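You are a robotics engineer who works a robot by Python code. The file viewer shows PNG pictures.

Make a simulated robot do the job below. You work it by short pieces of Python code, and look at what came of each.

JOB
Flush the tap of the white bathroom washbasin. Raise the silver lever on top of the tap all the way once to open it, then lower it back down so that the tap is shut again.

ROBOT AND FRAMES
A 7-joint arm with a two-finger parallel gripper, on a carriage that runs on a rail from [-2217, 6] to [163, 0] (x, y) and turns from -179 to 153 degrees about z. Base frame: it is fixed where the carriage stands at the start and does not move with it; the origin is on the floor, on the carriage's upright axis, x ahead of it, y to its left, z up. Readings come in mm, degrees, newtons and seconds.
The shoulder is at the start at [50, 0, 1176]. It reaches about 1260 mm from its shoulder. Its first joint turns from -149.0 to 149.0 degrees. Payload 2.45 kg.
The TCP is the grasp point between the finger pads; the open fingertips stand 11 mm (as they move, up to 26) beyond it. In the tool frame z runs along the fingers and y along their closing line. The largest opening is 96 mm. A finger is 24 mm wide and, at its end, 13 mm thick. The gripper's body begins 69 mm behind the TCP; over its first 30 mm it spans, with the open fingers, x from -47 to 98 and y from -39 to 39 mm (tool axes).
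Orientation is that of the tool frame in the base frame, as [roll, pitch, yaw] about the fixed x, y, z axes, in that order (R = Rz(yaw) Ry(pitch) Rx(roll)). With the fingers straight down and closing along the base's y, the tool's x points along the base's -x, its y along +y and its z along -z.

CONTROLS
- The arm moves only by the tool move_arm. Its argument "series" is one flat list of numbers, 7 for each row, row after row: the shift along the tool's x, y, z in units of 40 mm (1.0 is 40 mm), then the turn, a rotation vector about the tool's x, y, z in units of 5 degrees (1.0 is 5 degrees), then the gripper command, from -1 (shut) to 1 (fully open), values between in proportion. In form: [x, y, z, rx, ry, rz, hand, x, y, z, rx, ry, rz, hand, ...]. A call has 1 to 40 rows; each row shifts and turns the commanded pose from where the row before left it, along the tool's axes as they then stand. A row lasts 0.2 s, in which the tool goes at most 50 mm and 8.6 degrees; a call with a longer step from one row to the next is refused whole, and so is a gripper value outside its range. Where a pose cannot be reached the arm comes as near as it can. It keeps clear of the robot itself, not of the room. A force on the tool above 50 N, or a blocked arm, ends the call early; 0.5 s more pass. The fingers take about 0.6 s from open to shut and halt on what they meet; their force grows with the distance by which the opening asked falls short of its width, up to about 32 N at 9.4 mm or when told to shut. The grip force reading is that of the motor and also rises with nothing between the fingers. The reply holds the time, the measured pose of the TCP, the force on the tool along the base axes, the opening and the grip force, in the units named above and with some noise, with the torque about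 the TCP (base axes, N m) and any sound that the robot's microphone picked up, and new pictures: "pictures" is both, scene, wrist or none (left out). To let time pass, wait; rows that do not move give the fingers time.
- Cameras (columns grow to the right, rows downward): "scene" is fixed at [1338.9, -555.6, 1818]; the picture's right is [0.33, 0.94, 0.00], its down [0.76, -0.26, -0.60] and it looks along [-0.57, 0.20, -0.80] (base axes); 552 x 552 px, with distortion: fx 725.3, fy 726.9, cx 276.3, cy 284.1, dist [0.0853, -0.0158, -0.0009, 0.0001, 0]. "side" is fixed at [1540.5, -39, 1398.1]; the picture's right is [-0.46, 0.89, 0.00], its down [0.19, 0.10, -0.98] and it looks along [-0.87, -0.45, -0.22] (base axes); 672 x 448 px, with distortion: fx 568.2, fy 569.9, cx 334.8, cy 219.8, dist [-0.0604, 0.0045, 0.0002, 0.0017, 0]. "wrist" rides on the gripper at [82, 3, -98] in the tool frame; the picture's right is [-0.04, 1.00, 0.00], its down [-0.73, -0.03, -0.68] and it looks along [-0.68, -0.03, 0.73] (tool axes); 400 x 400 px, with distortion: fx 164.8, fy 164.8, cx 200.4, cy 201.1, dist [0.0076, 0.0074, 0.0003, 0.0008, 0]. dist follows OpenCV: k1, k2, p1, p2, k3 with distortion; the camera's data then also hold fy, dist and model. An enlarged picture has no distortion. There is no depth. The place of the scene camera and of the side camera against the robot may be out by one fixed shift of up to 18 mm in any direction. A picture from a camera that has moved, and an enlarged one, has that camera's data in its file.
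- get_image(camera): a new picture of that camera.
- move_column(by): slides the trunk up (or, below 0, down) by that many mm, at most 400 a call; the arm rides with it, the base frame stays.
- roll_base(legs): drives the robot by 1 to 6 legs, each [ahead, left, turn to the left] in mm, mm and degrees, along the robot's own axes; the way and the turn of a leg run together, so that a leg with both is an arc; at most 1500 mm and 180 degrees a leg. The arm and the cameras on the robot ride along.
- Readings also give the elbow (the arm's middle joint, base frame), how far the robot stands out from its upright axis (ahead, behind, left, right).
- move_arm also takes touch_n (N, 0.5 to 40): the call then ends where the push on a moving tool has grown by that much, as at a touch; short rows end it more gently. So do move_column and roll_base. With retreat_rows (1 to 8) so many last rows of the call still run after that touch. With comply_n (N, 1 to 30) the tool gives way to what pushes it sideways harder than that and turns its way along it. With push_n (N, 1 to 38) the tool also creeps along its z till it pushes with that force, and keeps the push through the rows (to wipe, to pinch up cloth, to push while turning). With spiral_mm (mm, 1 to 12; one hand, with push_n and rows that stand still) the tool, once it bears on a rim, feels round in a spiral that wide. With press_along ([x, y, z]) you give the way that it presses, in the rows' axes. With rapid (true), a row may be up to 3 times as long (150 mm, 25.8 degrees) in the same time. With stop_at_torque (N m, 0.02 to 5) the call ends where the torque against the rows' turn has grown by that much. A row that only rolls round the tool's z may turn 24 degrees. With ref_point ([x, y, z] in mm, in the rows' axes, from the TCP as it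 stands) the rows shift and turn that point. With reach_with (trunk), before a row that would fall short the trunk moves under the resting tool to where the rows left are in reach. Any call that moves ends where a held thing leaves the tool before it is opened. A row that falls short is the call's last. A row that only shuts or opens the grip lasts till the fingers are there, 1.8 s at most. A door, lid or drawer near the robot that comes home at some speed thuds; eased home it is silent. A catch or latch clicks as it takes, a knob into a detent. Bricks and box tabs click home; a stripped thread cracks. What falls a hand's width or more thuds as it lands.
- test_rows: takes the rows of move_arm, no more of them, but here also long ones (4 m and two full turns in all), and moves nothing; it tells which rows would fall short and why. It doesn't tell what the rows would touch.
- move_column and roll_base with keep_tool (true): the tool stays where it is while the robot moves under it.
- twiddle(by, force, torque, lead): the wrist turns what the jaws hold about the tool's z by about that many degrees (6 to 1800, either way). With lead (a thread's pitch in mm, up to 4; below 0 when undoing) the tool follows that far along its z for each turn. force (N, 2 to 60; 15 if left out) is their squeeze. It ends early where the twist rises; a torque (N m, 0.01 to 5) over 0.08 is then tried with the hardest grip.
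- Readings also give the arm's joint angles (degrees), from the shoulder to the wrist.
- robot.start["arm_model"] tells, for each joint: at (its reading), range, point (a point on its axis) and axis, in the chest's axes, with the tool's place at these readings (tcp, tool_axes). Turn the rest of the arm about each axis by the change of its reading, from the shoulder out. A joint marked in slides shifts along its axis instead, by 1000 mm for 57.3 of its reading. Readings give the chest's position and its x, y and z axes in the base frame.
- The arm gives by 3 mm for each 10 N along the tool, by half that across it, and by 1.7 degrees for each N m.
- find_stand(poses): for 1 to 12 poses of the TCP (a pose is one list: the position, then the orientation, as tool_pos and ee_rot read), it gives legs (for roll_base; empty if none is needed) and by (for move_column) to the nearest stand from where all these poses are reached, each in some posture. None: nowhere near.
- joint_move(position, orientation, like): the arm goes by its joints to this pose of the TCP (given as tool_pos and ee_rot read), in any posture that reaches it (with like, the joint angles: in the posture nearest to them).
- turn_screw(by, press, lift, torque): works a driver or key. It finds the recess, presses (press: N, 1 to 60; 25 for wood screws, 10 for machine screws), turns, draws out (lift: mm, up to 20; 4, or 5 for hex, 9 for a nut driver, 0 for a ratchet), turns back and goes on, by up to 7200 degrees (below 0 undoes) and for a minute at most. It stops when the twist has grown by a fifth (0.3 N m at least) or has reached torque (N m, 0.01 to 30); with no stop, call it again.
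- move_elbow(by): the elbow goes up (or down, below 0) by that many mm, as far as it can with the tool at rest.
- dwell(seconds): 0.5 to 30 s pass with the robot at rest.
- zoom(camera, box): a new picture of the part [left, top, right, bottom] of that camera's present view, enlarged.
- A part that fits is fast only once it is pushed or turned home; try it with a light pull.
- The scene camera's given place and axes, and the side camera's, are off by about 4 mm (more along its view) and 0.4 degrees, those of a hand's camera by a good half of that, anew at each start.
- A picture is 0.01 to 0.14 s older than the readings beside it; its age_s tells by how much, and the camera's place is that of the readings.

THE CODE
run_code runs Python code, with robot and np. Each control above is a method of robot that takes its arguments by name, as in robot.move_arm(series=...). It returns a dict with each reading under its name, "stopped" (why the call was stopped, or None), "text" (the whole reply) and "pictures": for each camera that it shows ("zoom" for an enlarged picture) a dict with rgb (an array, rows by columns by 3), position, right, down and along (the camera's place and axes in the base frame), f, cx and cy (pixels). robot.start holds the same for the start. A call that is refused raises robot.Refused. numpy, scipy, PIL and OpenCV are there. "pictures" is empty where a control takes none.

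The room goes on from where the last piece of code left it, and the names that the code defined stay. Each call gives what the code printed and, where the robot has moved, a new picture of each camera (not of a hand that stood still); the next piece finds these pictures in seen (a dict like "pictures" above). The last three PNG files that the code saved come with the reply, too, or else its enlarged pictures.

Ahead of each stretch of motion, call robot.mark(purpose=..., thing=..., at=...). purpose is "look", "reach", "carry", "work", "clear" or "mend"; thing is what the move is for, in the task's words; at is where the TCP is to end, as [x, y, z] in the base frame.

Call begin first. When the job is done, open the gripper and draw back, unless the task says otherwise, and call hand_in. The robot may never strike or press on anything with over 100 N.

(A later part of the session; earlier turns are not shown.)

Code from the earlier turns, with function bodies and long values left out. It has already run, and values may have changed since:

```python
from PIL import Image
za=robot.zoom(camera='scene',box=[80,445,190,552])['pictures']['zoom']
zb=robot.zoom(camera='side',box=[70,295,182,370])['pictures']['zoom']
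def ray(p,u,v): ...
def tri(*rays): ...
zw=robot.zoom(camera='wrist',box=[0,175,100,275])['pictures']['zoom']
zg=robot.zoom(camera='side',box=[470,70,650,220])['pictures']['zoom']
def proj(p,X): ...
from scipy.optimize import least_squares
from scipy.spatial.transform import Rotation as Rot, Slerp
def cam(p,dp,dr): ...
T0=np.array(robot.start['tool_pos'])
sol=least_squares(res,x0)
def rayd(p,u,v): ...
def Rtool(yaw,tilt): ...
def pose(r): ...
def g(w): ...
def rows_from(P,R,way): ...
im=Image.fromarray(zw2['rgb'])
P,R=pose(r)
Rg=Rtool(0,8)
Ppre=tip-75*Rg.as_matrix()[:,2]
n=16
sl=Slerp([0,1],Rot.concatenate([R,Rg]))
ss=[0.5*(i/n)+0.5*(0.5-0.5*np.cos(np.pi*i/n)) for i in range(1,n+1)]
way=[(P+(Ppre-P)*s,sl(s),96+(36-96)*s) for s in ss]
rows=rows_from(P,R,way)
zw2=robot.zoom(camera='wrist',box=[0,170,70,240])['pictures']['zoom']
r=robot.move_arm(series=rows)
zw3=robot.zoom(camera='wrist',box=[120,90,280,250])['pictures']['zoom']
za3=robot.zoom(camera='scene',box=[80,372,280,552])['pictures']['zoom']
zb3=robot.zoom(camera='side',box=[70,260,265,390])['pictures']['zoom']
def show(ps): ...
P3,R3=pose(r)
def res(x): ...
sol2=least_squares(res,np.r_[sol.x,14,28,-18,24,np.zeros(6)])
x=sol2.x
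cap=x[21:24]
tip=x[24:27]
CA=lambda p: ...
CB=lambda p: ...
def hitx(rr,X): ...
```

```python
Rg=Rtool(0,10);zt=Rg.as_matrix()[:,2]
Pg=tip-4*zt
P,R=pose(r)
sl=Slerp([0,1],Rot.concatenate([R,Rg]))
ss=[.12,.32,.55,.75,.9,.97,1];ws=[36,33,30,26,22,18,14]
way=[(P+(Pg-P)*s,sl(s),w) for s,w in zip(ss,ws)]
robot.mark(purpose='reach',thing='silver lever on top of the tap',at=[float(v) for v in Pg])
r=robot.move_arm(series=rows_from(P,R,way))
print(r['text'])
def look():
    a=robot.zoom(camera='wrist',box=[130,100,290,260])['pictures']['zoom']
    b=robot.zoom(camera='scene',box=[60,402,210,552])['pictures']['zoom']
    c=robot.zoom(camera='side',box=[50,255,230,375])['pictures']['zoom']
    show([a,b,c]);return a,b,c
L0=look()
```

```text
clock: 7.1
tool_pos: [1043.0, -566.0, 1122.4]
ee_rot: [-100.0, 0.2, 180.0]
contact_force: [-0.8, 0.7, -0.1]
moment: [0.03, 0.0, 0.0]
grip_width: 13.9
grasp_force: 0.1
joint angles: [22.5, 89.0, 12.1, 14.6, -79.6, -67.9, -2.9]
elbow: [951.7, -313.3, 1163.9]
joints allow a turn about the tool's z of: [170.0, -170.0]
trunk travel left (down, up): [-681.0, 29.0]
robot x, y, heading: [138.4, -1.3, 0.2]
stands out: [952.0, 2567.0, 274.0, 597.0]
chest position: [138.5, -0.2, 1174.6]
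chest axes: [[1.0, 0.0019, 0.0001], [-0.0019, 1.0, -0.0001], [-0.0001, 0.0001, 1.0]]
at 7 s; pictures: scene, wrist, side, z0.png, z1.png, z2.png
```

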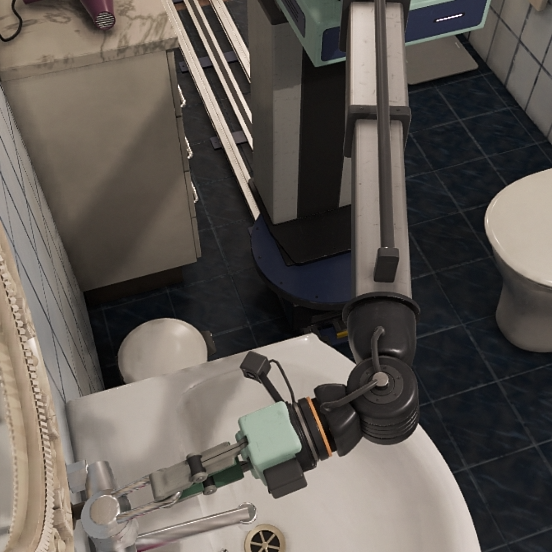

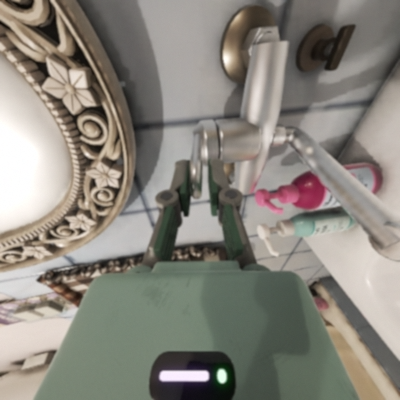

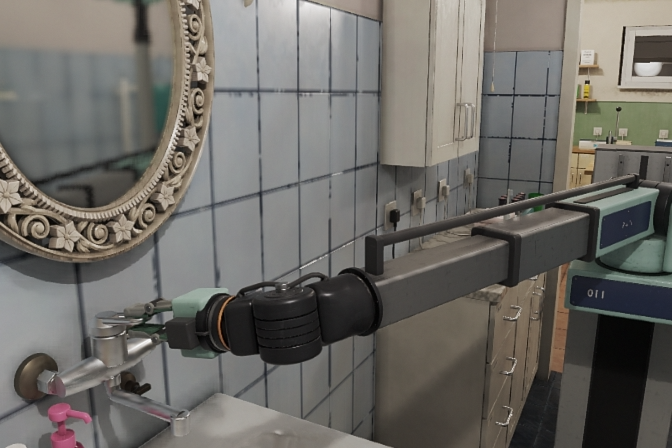

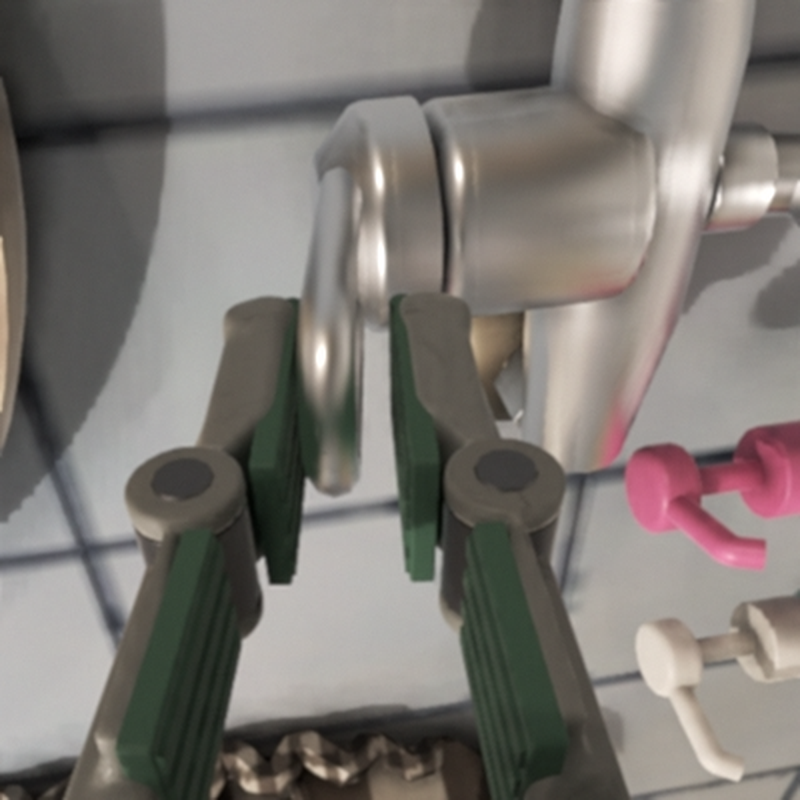

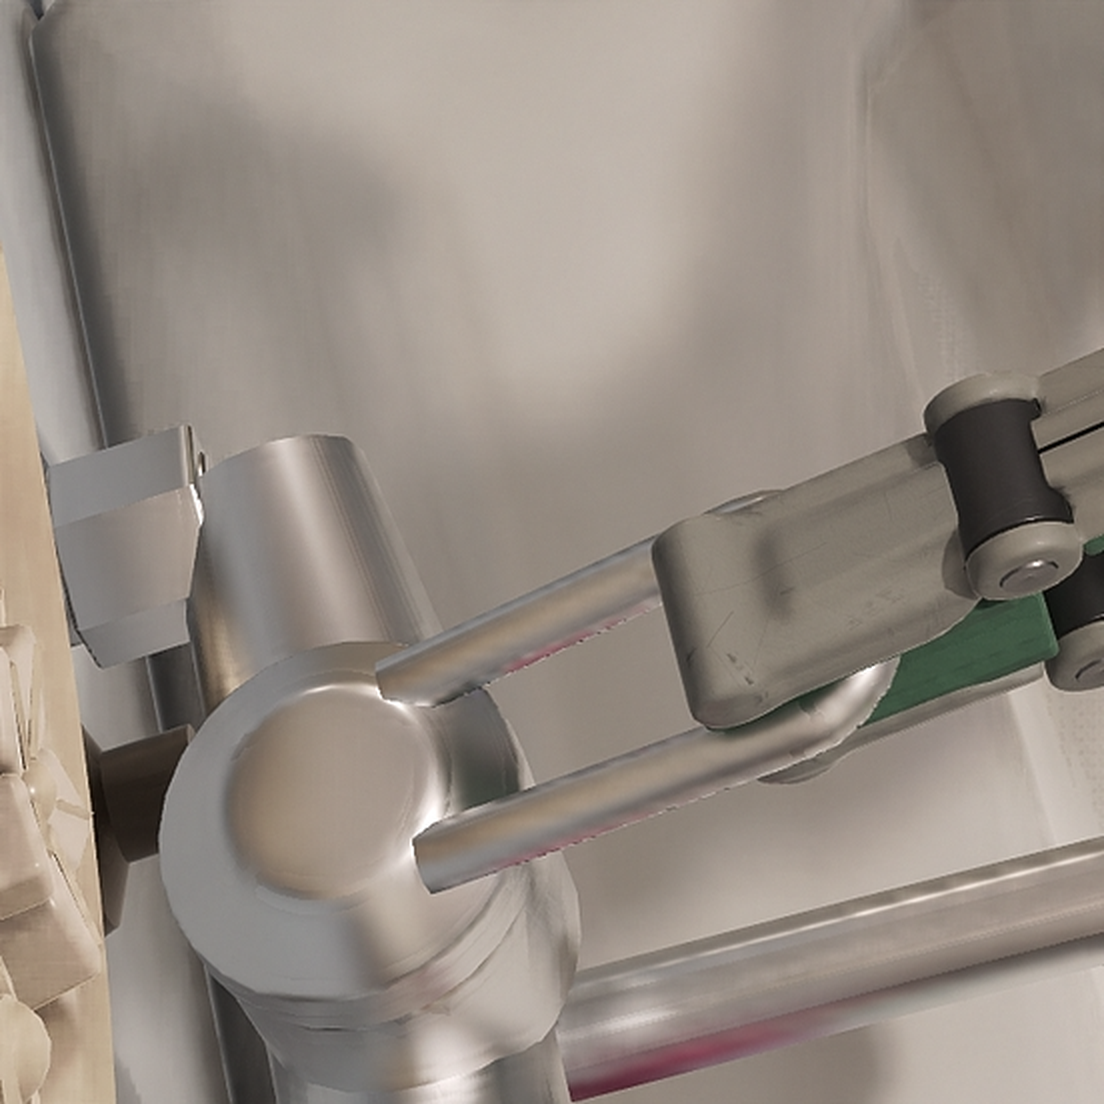

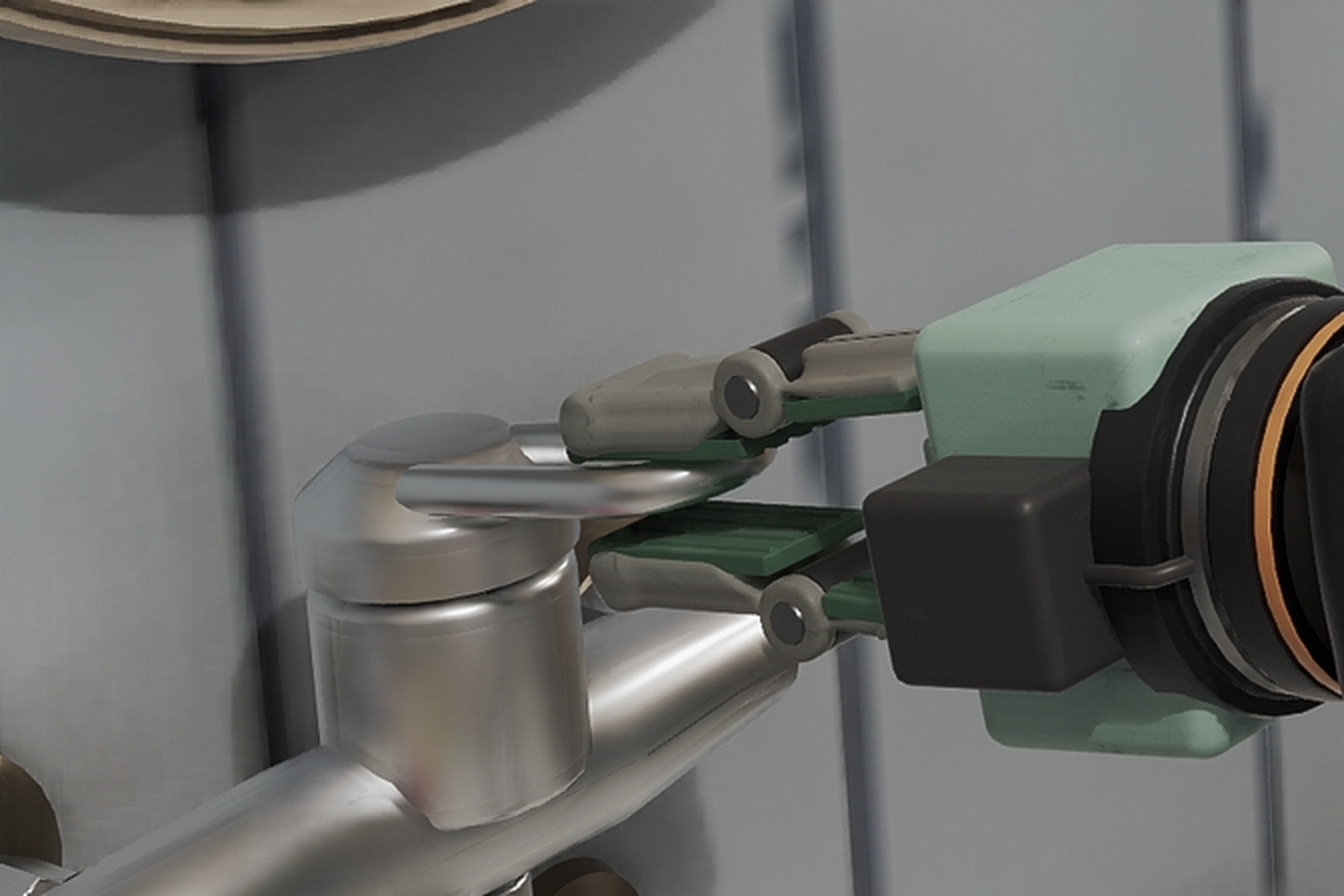

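```python
H=np.array([1044,-645.5,1093.])
def arc(a):
    Ra=Rot.from_euler('x',a,degrees=True)
    return H+Ra.apply(Pg-H),Ra*Rg
angs=[2,4,6,8,10,12,13.5,15,16,17,18]
way=[(*arc(a),14) for a in angs]
robot.mark(purpose='work',thing='silver lever on top of the tap',at=[float(v) for v in way[-1][0]])
r=robot.move_arm(series=rows_from(Pg,Rg,way),touch_n=14)
print(r['text'],way[-1][0])
L1=look()
```

```text
clock: 9.7
tool_pos: [1042.8, -578.6, 1143.4]
ee_rot: [-117.8, 0.1, 179.8]
contact_force: [0.4, 1.3, -3.2]
moment: [-0.01, -0.02, 0.01]
grip_width: 14.5
grasp_force: 2.2
joint angles: [24.4, 94.3, 12.5, 15.0, -58.6, -71.0, -15.6]
elbow: [951.7, -346.3, 1236.4]
joints allow a turn about the tool's z of: [180.0, -150.0]
trunk travel left (down, up): [-681.0, 29.0]
robot x, y, heading: [138.4, -1.3, 0.2]
stands out: [951.0, 2567.0, 274.0, 612.0]
chest position: [138.3, 0.4, 1175.6]
chest axes: [[1.0, 0.0018, -0.0003], [-0.0018, 1.0, 0.0], [0.0003, 0.0, 1.0]] [1044.52 -579.8  1146.08]
at 10 s; pictures: scene, wrist, side, z0.png, z1.png, z2.png
```

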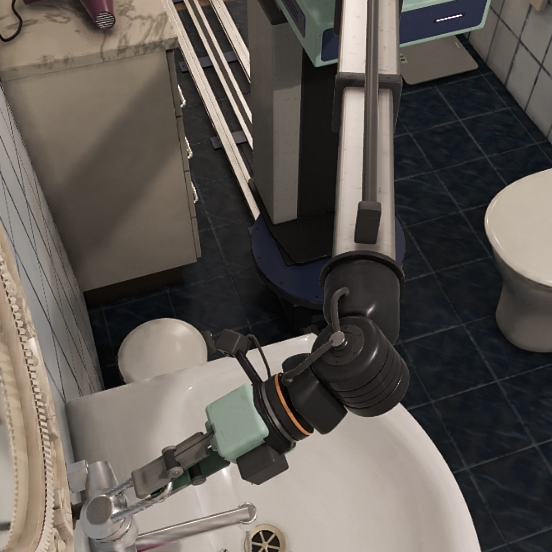

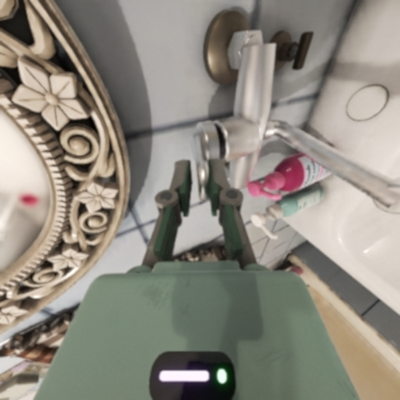

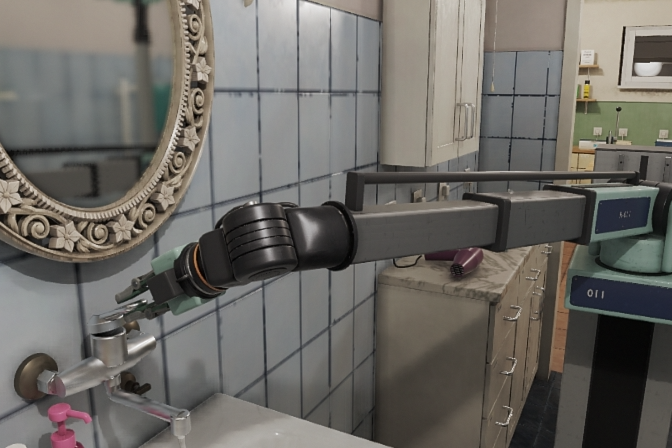

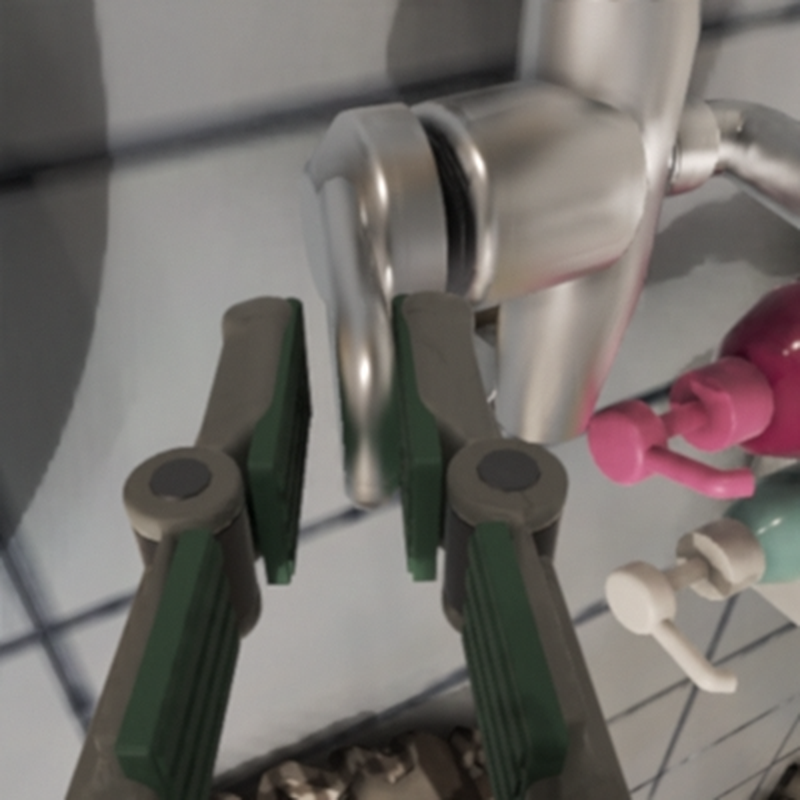

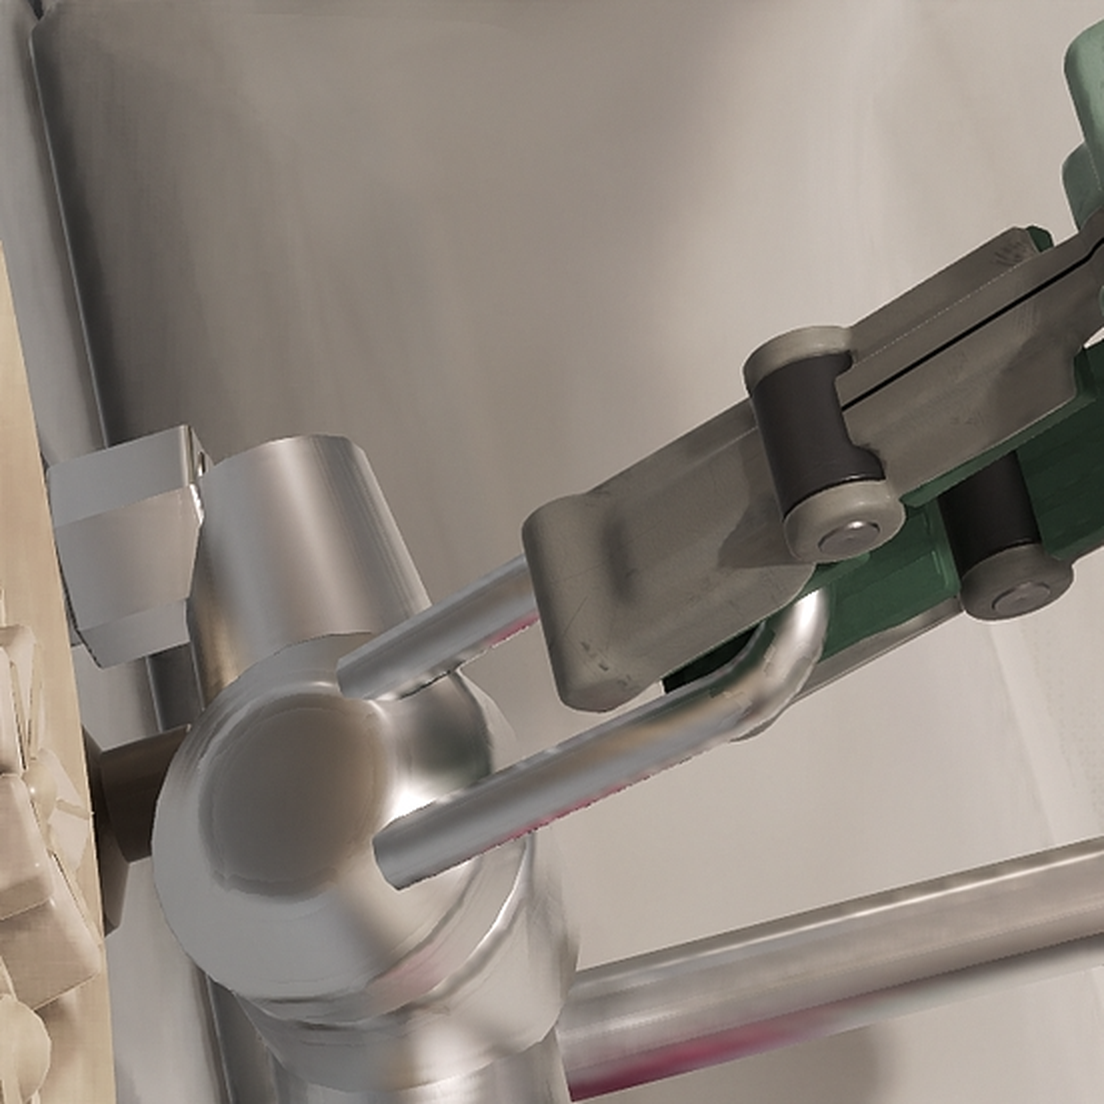

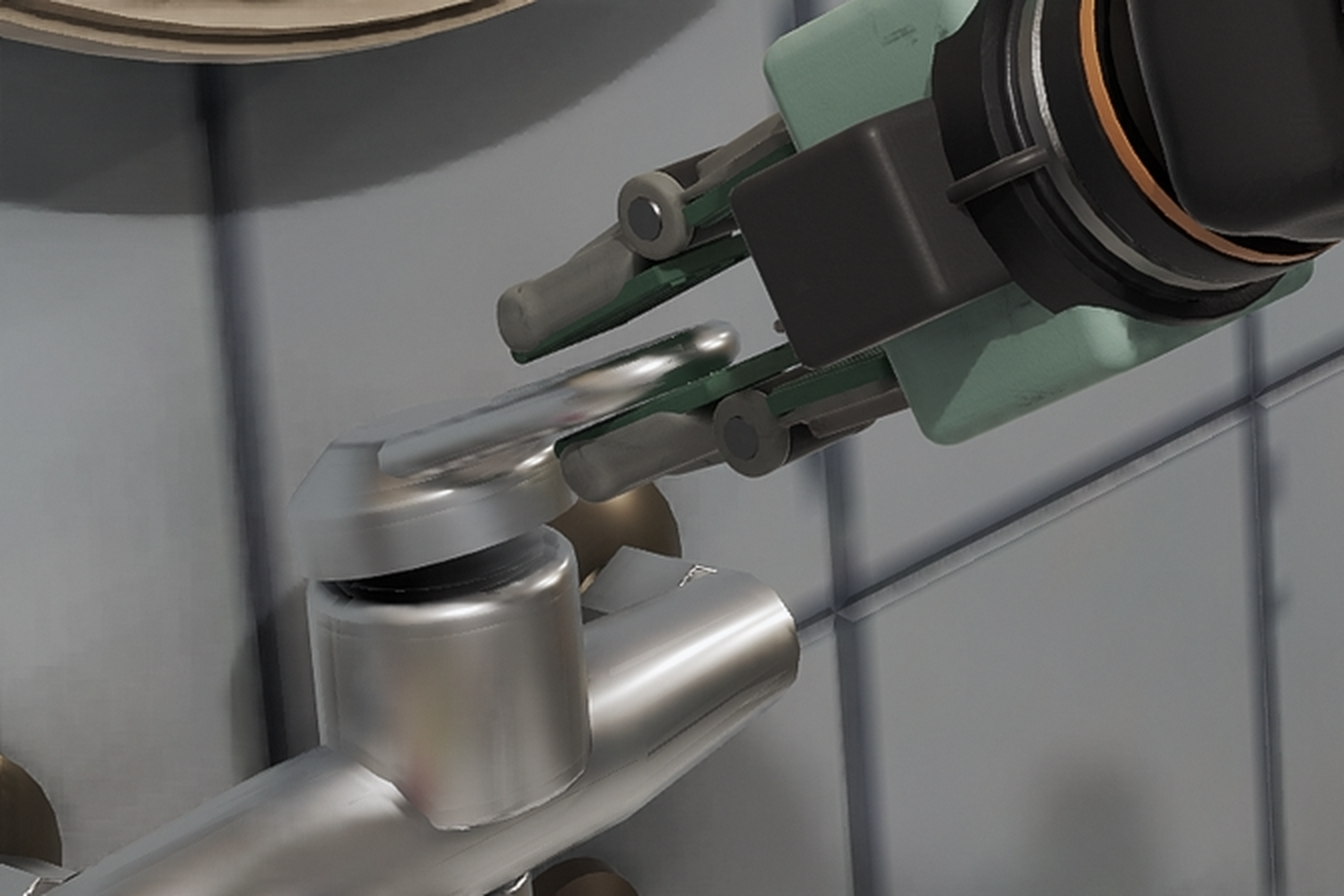

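```python
P1,R1=arc(18)
H2=np.array([1044,-667,1090.])
def arc2(b):
    Rb=Rot.from_euler('x',b,degrees=True)
    h=b-5*min(b/12,1)
    return H2+Rb.apply(P1-H2),Rot.from_euler('x',h,degrees=True)*R1
bs=[0.9*i for i in range(1,31)]
way=[(*arc2(b),14) for b in bs]
rows=rows_from(P1,R1,way)
robot.mark(purpose='work',thing='silver lever on top of the tap',at=[float(v) for v in arc2(16)[0]])
r=robot.move_arm(series=rows,touch_n=9)
print(r['text'],r['stopped'])
L2=look()
```

```text
clock: 14.4
tool_pos: [1043.7, -594.4, 1164.7]
ee_rot: [-130.0, -0.3, -179.9]
contact_force: [1.0, 3.6, -4.4]
moment: [0.11, 0.02, -0.01]
grip_width: 15.0
grasp_force: 3.0
joint angles: [26.7, 97.6, 13.2, 15.7, -45.1, -75.3, -23.9]
elbow: [952.9, -386.0, 1293.3]
joints allow a turn about the tool's z of: [190.0, -140.0]
trunk travel left (down, up): [-681.0, 29.0]
robot x, y, heading: [138.5, -1.3, 0.2]
stands out: [953.0, 2567.0, 274.0, 629.0]
chest position: [138.3, 0.6, 1175.7]
chest axes: [[1.0, 0.0016, -0.0003], [-0.0016, 1.0, -0.0002], [0.0003, 0.0002, 1.0]]
stopped in row 20: the force on the tool changed by as much as was asked; the commanded pose now lies on the row's line, as far along as the tool got stopped in row 20: the force on the tool changed by as much as was asked; the commanded pose now lies on the row's line, as far along as the tool got
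at 15 s; pictures: scene, wrist, side, z0.png, z1.png, z2.png
```

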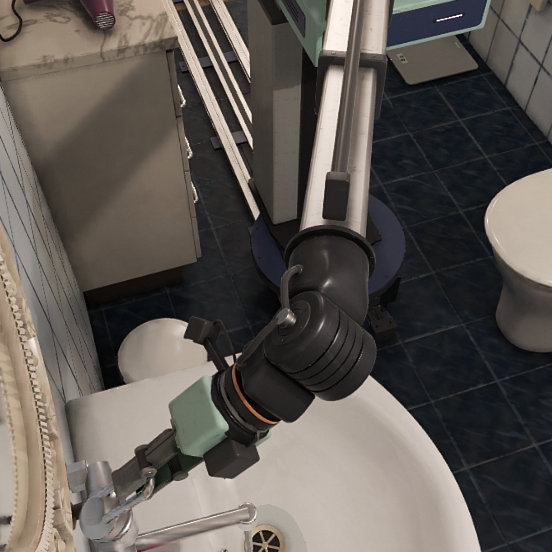

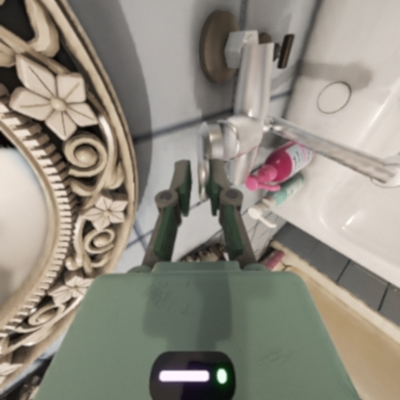

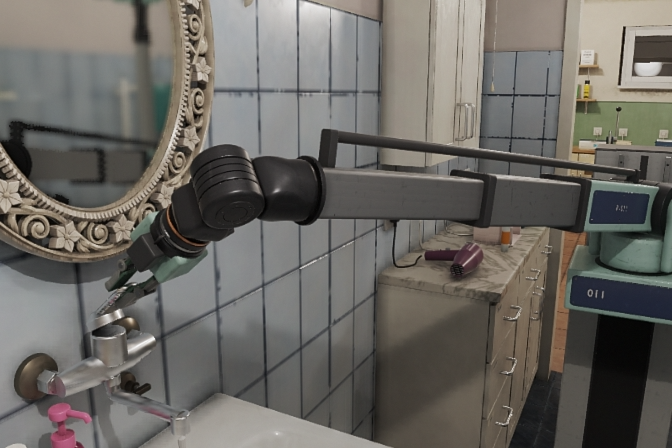

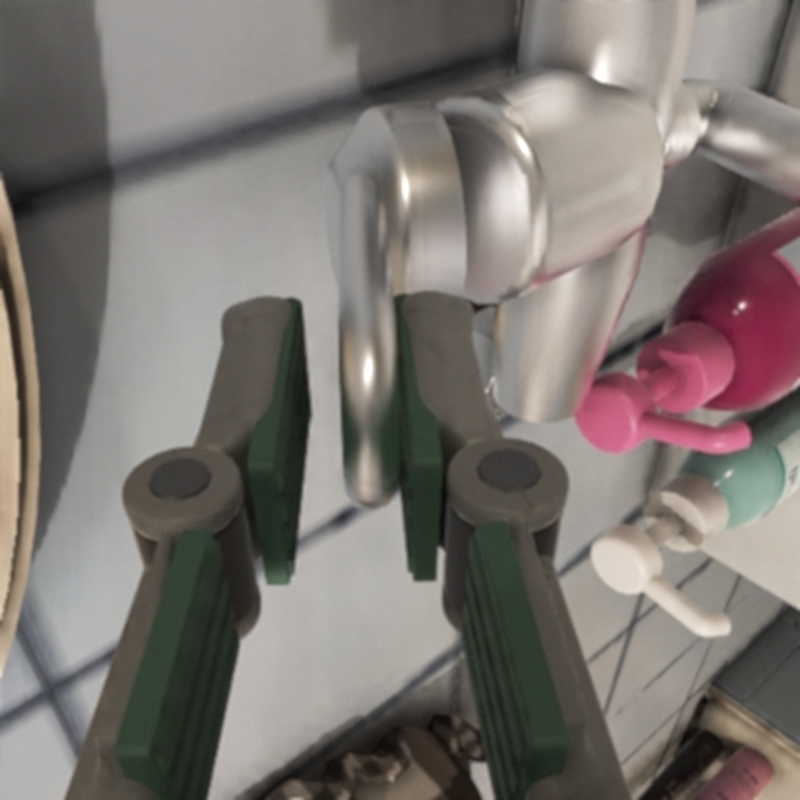

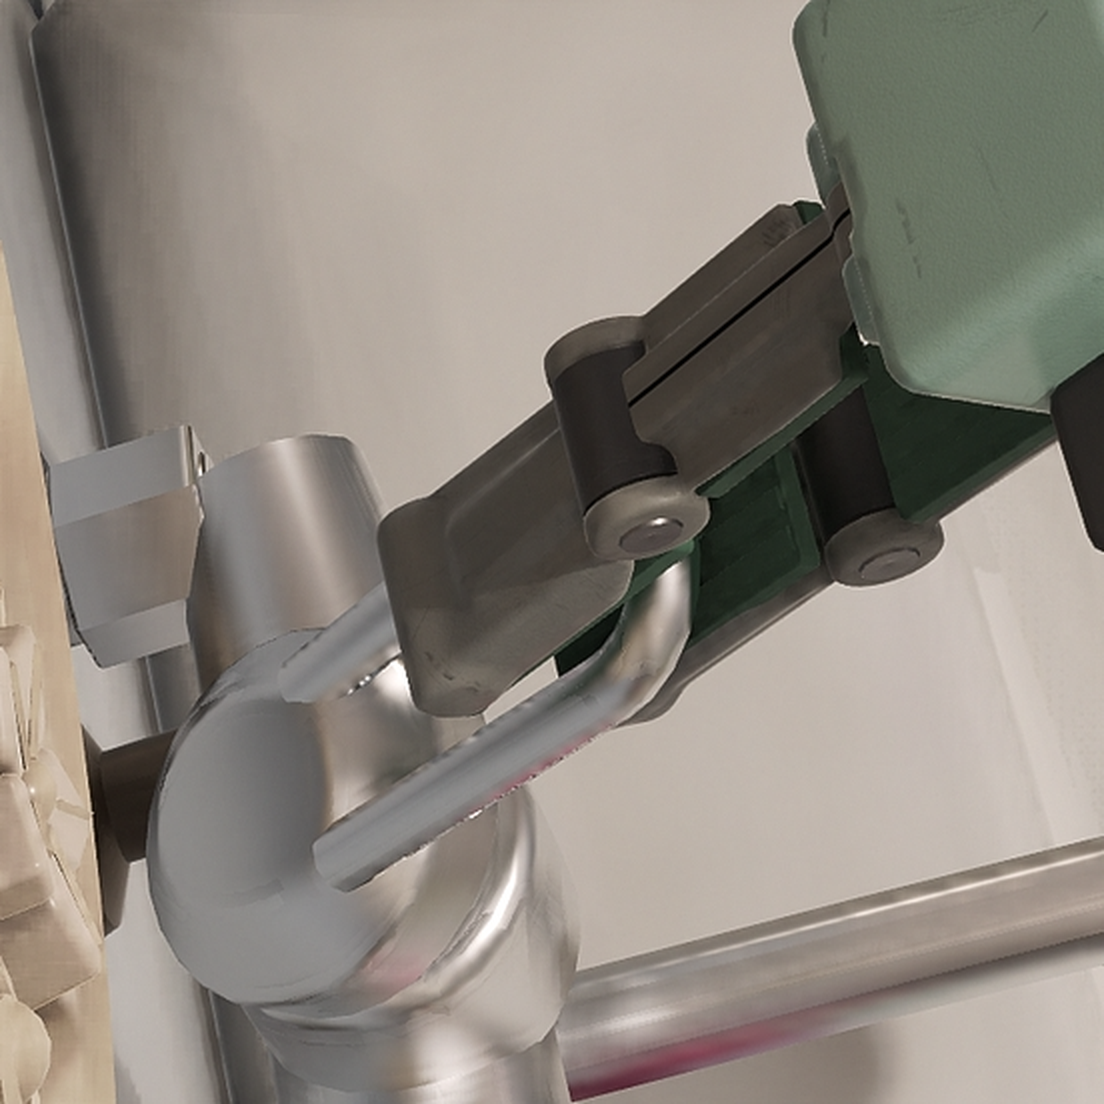

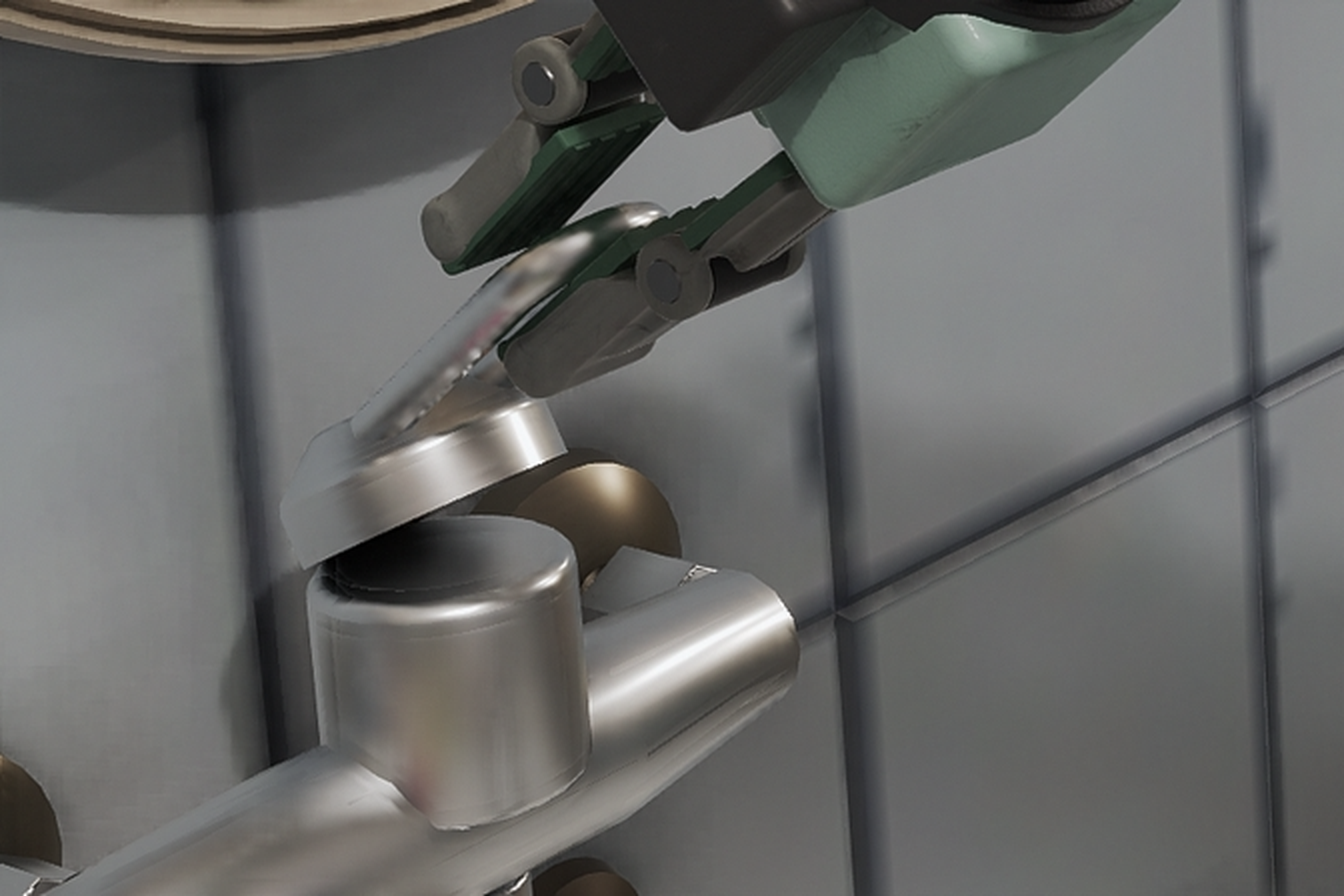

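```python
P2,R2=pose(r)
def arc3(b,P2=P2,R2=R2):
    Rb=Rot.from_euler('x',-b,degrees=True)
    return H2+Rb.apply(P2-H2),Rot.from_euler('x',-b*30/28,degrees=True)*R2
print(arc3(28)[0])
bs=[1.2,3,5.5,8,10.5,13,15.5,18,20.5,22.5,24,25]
way=[(*arc3(b),14) for b in bs]
robot.mark(purpose='work',thing='silver lever on top of the tap',at=[float(v) for v in arc3(28.5)[0]])
r=robot.move_arm(series=rows_from(P2,R2,way),touch_n=20)
print(r['text'])
if r['stopped'] is None:
    way=[(*arc3(25+0.8*i),14) for i in range(1,11)]
    r=robot.move_arm(series=rows_from(*arc3(25),way),touch_n=8)
    print(r['text'])
L3=look()
```

```text
[1043.7  -567.83 1121.87]
clock: 17.5
tool_pos: [1041.7, -571.8, 1128.5]
ee_rot: [-103.2, 0.0, 179.9]
contact_force: [-1.6, -1.5, 3.3]
moment: [-0.01, 0.03, 0.03]
grip_width: 14.3
grasp_force: 2.3
joint angles: [23.0, 90.1, 12.2, 14.6, -75.8, -68.1, -5.6]
elbow: [950.9, -322.2, 1177.2]
joints allow a turn about the tool's z of: [170.0, -160.0]
trunk travel left (down, up): [-681.0, 29.0]
robot x, y, heading: [138.4, -1.3, 0.2]
stands out: [950.0, 2567.0, 274.0, 602.0]
chest position: [138.9, 0.0, 1176.5]
chest axes: [[1.0, 0.0018, 0.0003], [-0.0018, 1.0, 0.0], [-0.0003, 0.0, 1.0]]
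clock: 20.3
tool_pos: [1042.0, -568.8, 1120.8]
ee_rot: [-95.4, 0.0, 179.9]
contact_force: [-0.8, -0.8, 1.1]
moment: [0.1, -0.01, 0.04]
grip_width: 14.3
grasp_force: 1.1
joint angles: [22.5, 87.9, 12.1, 14.5, -85.0, -67.5, 0.1]
elbow: [947.1, -314.0, 1143.5]
joints allow a turn about the tool's z of: [170.0, -170.0]
trunk travel left (down, up): [-681.0, 29.0]
robot x, y, heading: [138.4, -1.3, 0.2]
stands out: [950.0, 2567.0, 274.0, 598.0]
chest position: [139.0, 0.0, 1176.3]
chest axes: [[1.0, 0.002, 0.0002], [-0.002, 1.0, 0.0], [-0.0002, 0.0, 1.0]]
stopped in row 10: the force on the tool changed by as much as was asked; the commanded pose now lies on the row's line, as far along as the tool got
at 20 s; pictures: scene, wrist, side, z0.png, z1.png, z2.png
```

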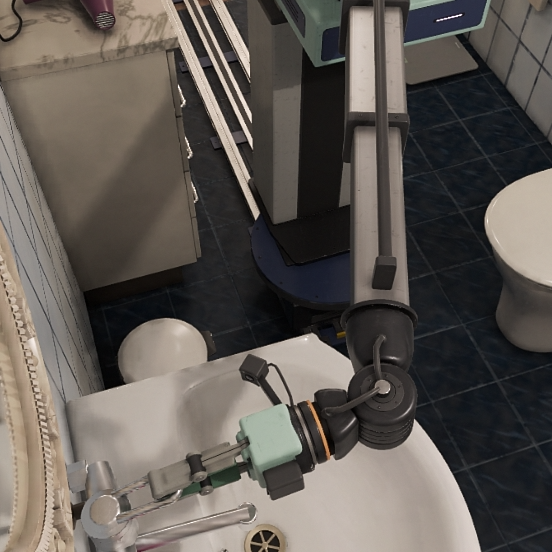

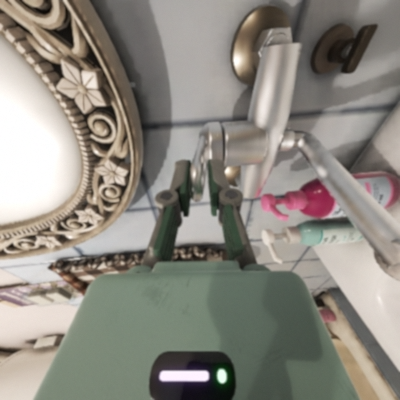

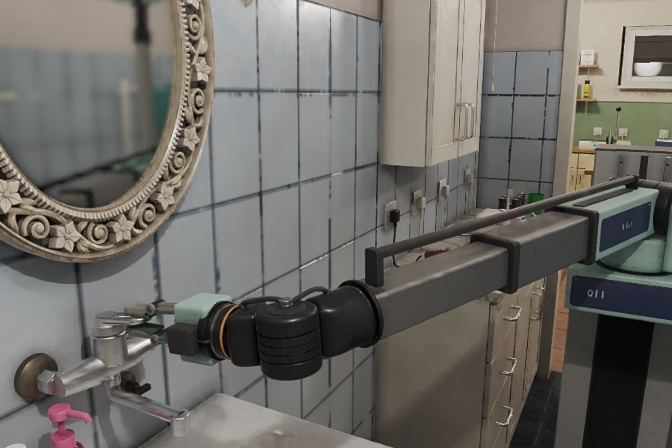

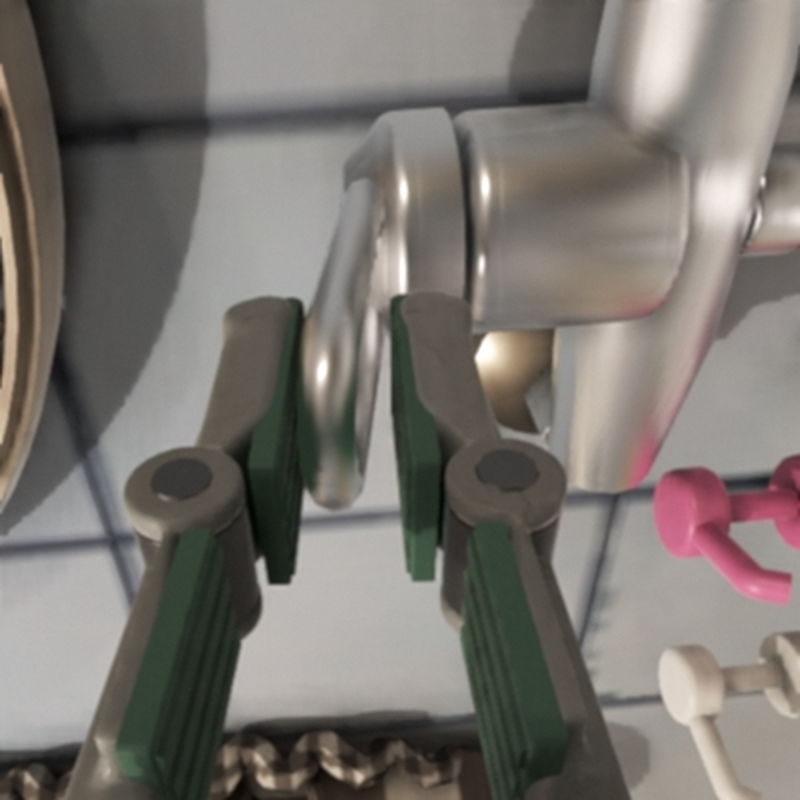

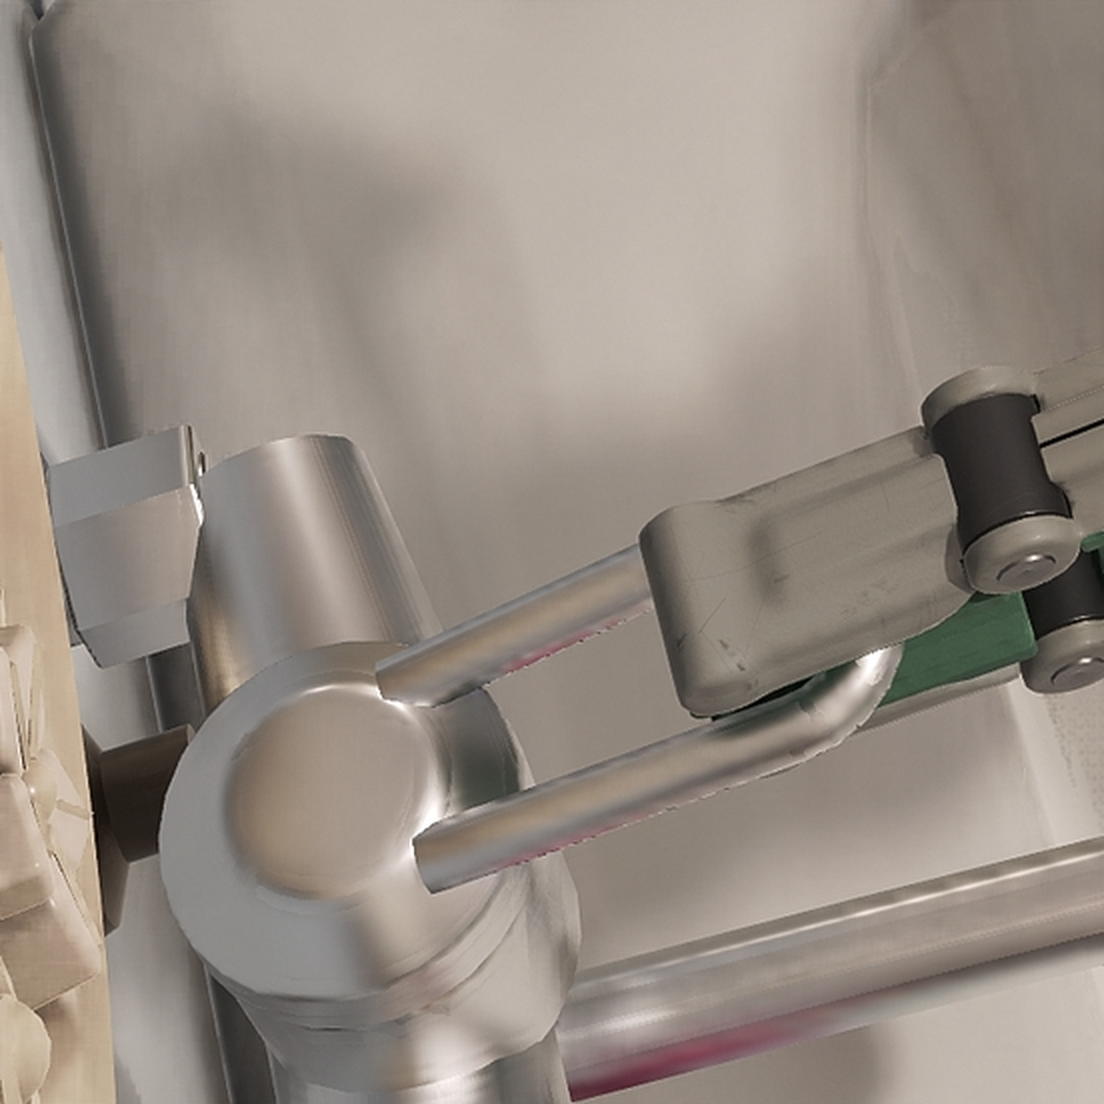

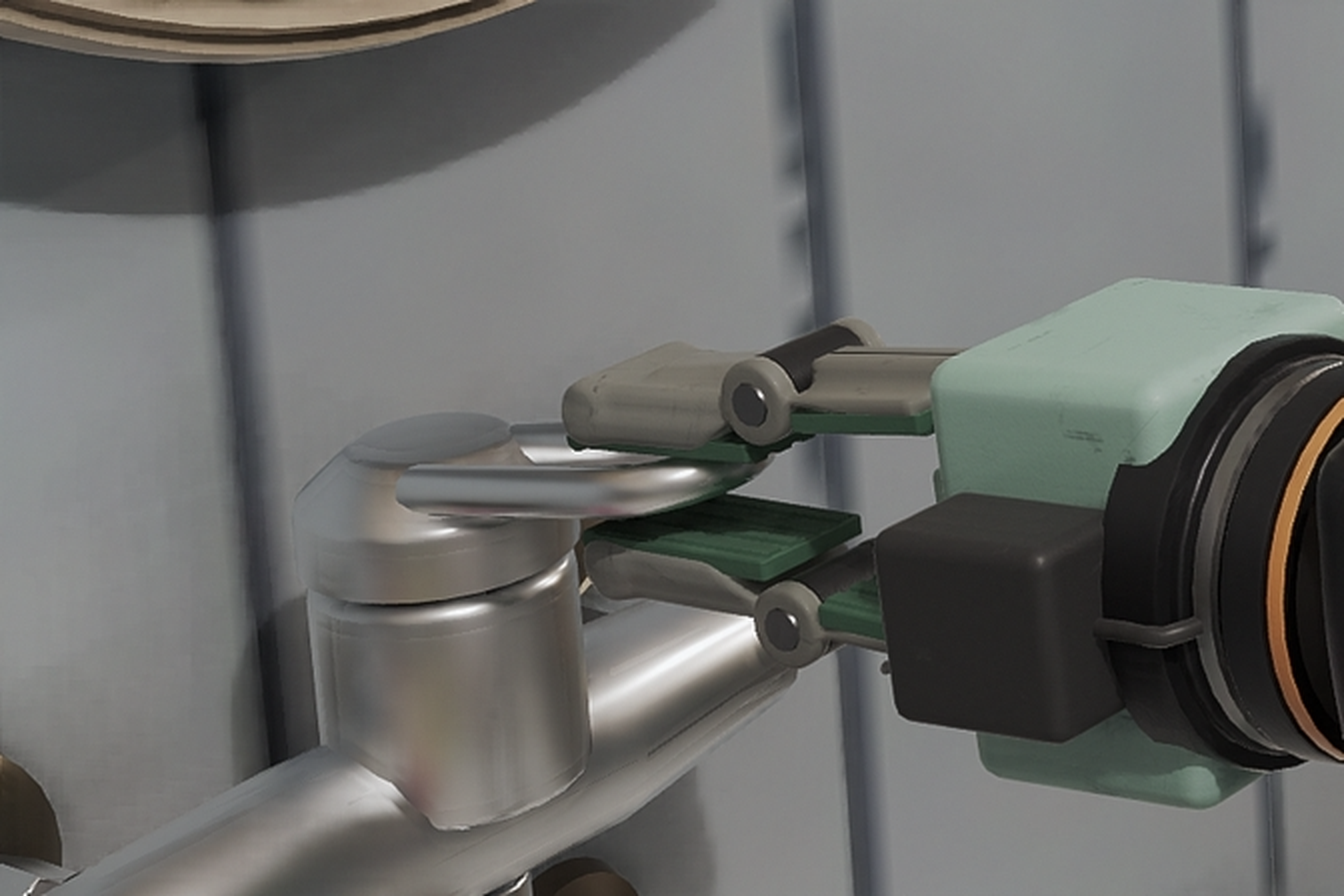

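```python
P,R=pose(r)
d=np.array([0,np.cos(np.radians(10)),np.sin(np.radians(10))])
ds=[0,3,12,32,62,98,132,158,174,180];ws=[30,36,42,54,70,86,96,96,96,96]
way=[(P+d*s,R,w) for s,w in zip(ds,ws)]
robot.mark(purpose='clear',thing='silver lever on top of the tap',at=[float(v) for v in way[-1][0]])
r=robot.move_arm(series=rows_from(P,R,way))
print(r['text'])
za9=robot.zoom(camera='scene',box=[80,445,190,552])['pictures']['zoom']
zb9=robot.zoom(camera='side',box=[70,295,182,370])['pictures']['zoom']
zc9=robot.zoom(camera='side',box=[0,280,250,448])['pictures']['zoom']
Image.fromarray(np.hstack([za['rgb'],za9['rgb']])).save('z0.png')
Image.fromarray(np.hstack([zb['rgb'],zb9['rgb']])).save('z1.png')
Image.fromarray(zc9['rgb']).save('z2.png')
```

```text
clock: 22.9
tool_pos: [1043.2, -389.7, 1151.5]
ee_rot: [-95.5, 0.0, 180.0]
contact_force: [0.0, -0.2, 0.5]
moment: [0.02, -0.04, -0.03]
grip_width: 95.8
grasp_force: 0.1
joint angles: [11.7, 89.8, 10.7, 12.9, -84.5, -78.4, -0.9]
elbow: [944.7, -152.8, 1172.7]
joints allow a turn about the tool's z of: [170.0, -170.0]
trunk travel left (down, up): [-681.0, 29.0]
robot x, y, heading: [138.4, -1.3, 0.2]
stands out: [951.0, 2567.0, 274.0, 408.0]
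chest position: [139.2, 0.0, 1176.5]
chest axes: [[1.0, 0.0018, 0.0], [-0.0018, 1.0, 0.0], [0.0, 0.0, 1.0]]
at 23 s; pictures: scene, wrist, side, z0.png, z1.png, z2.png
```

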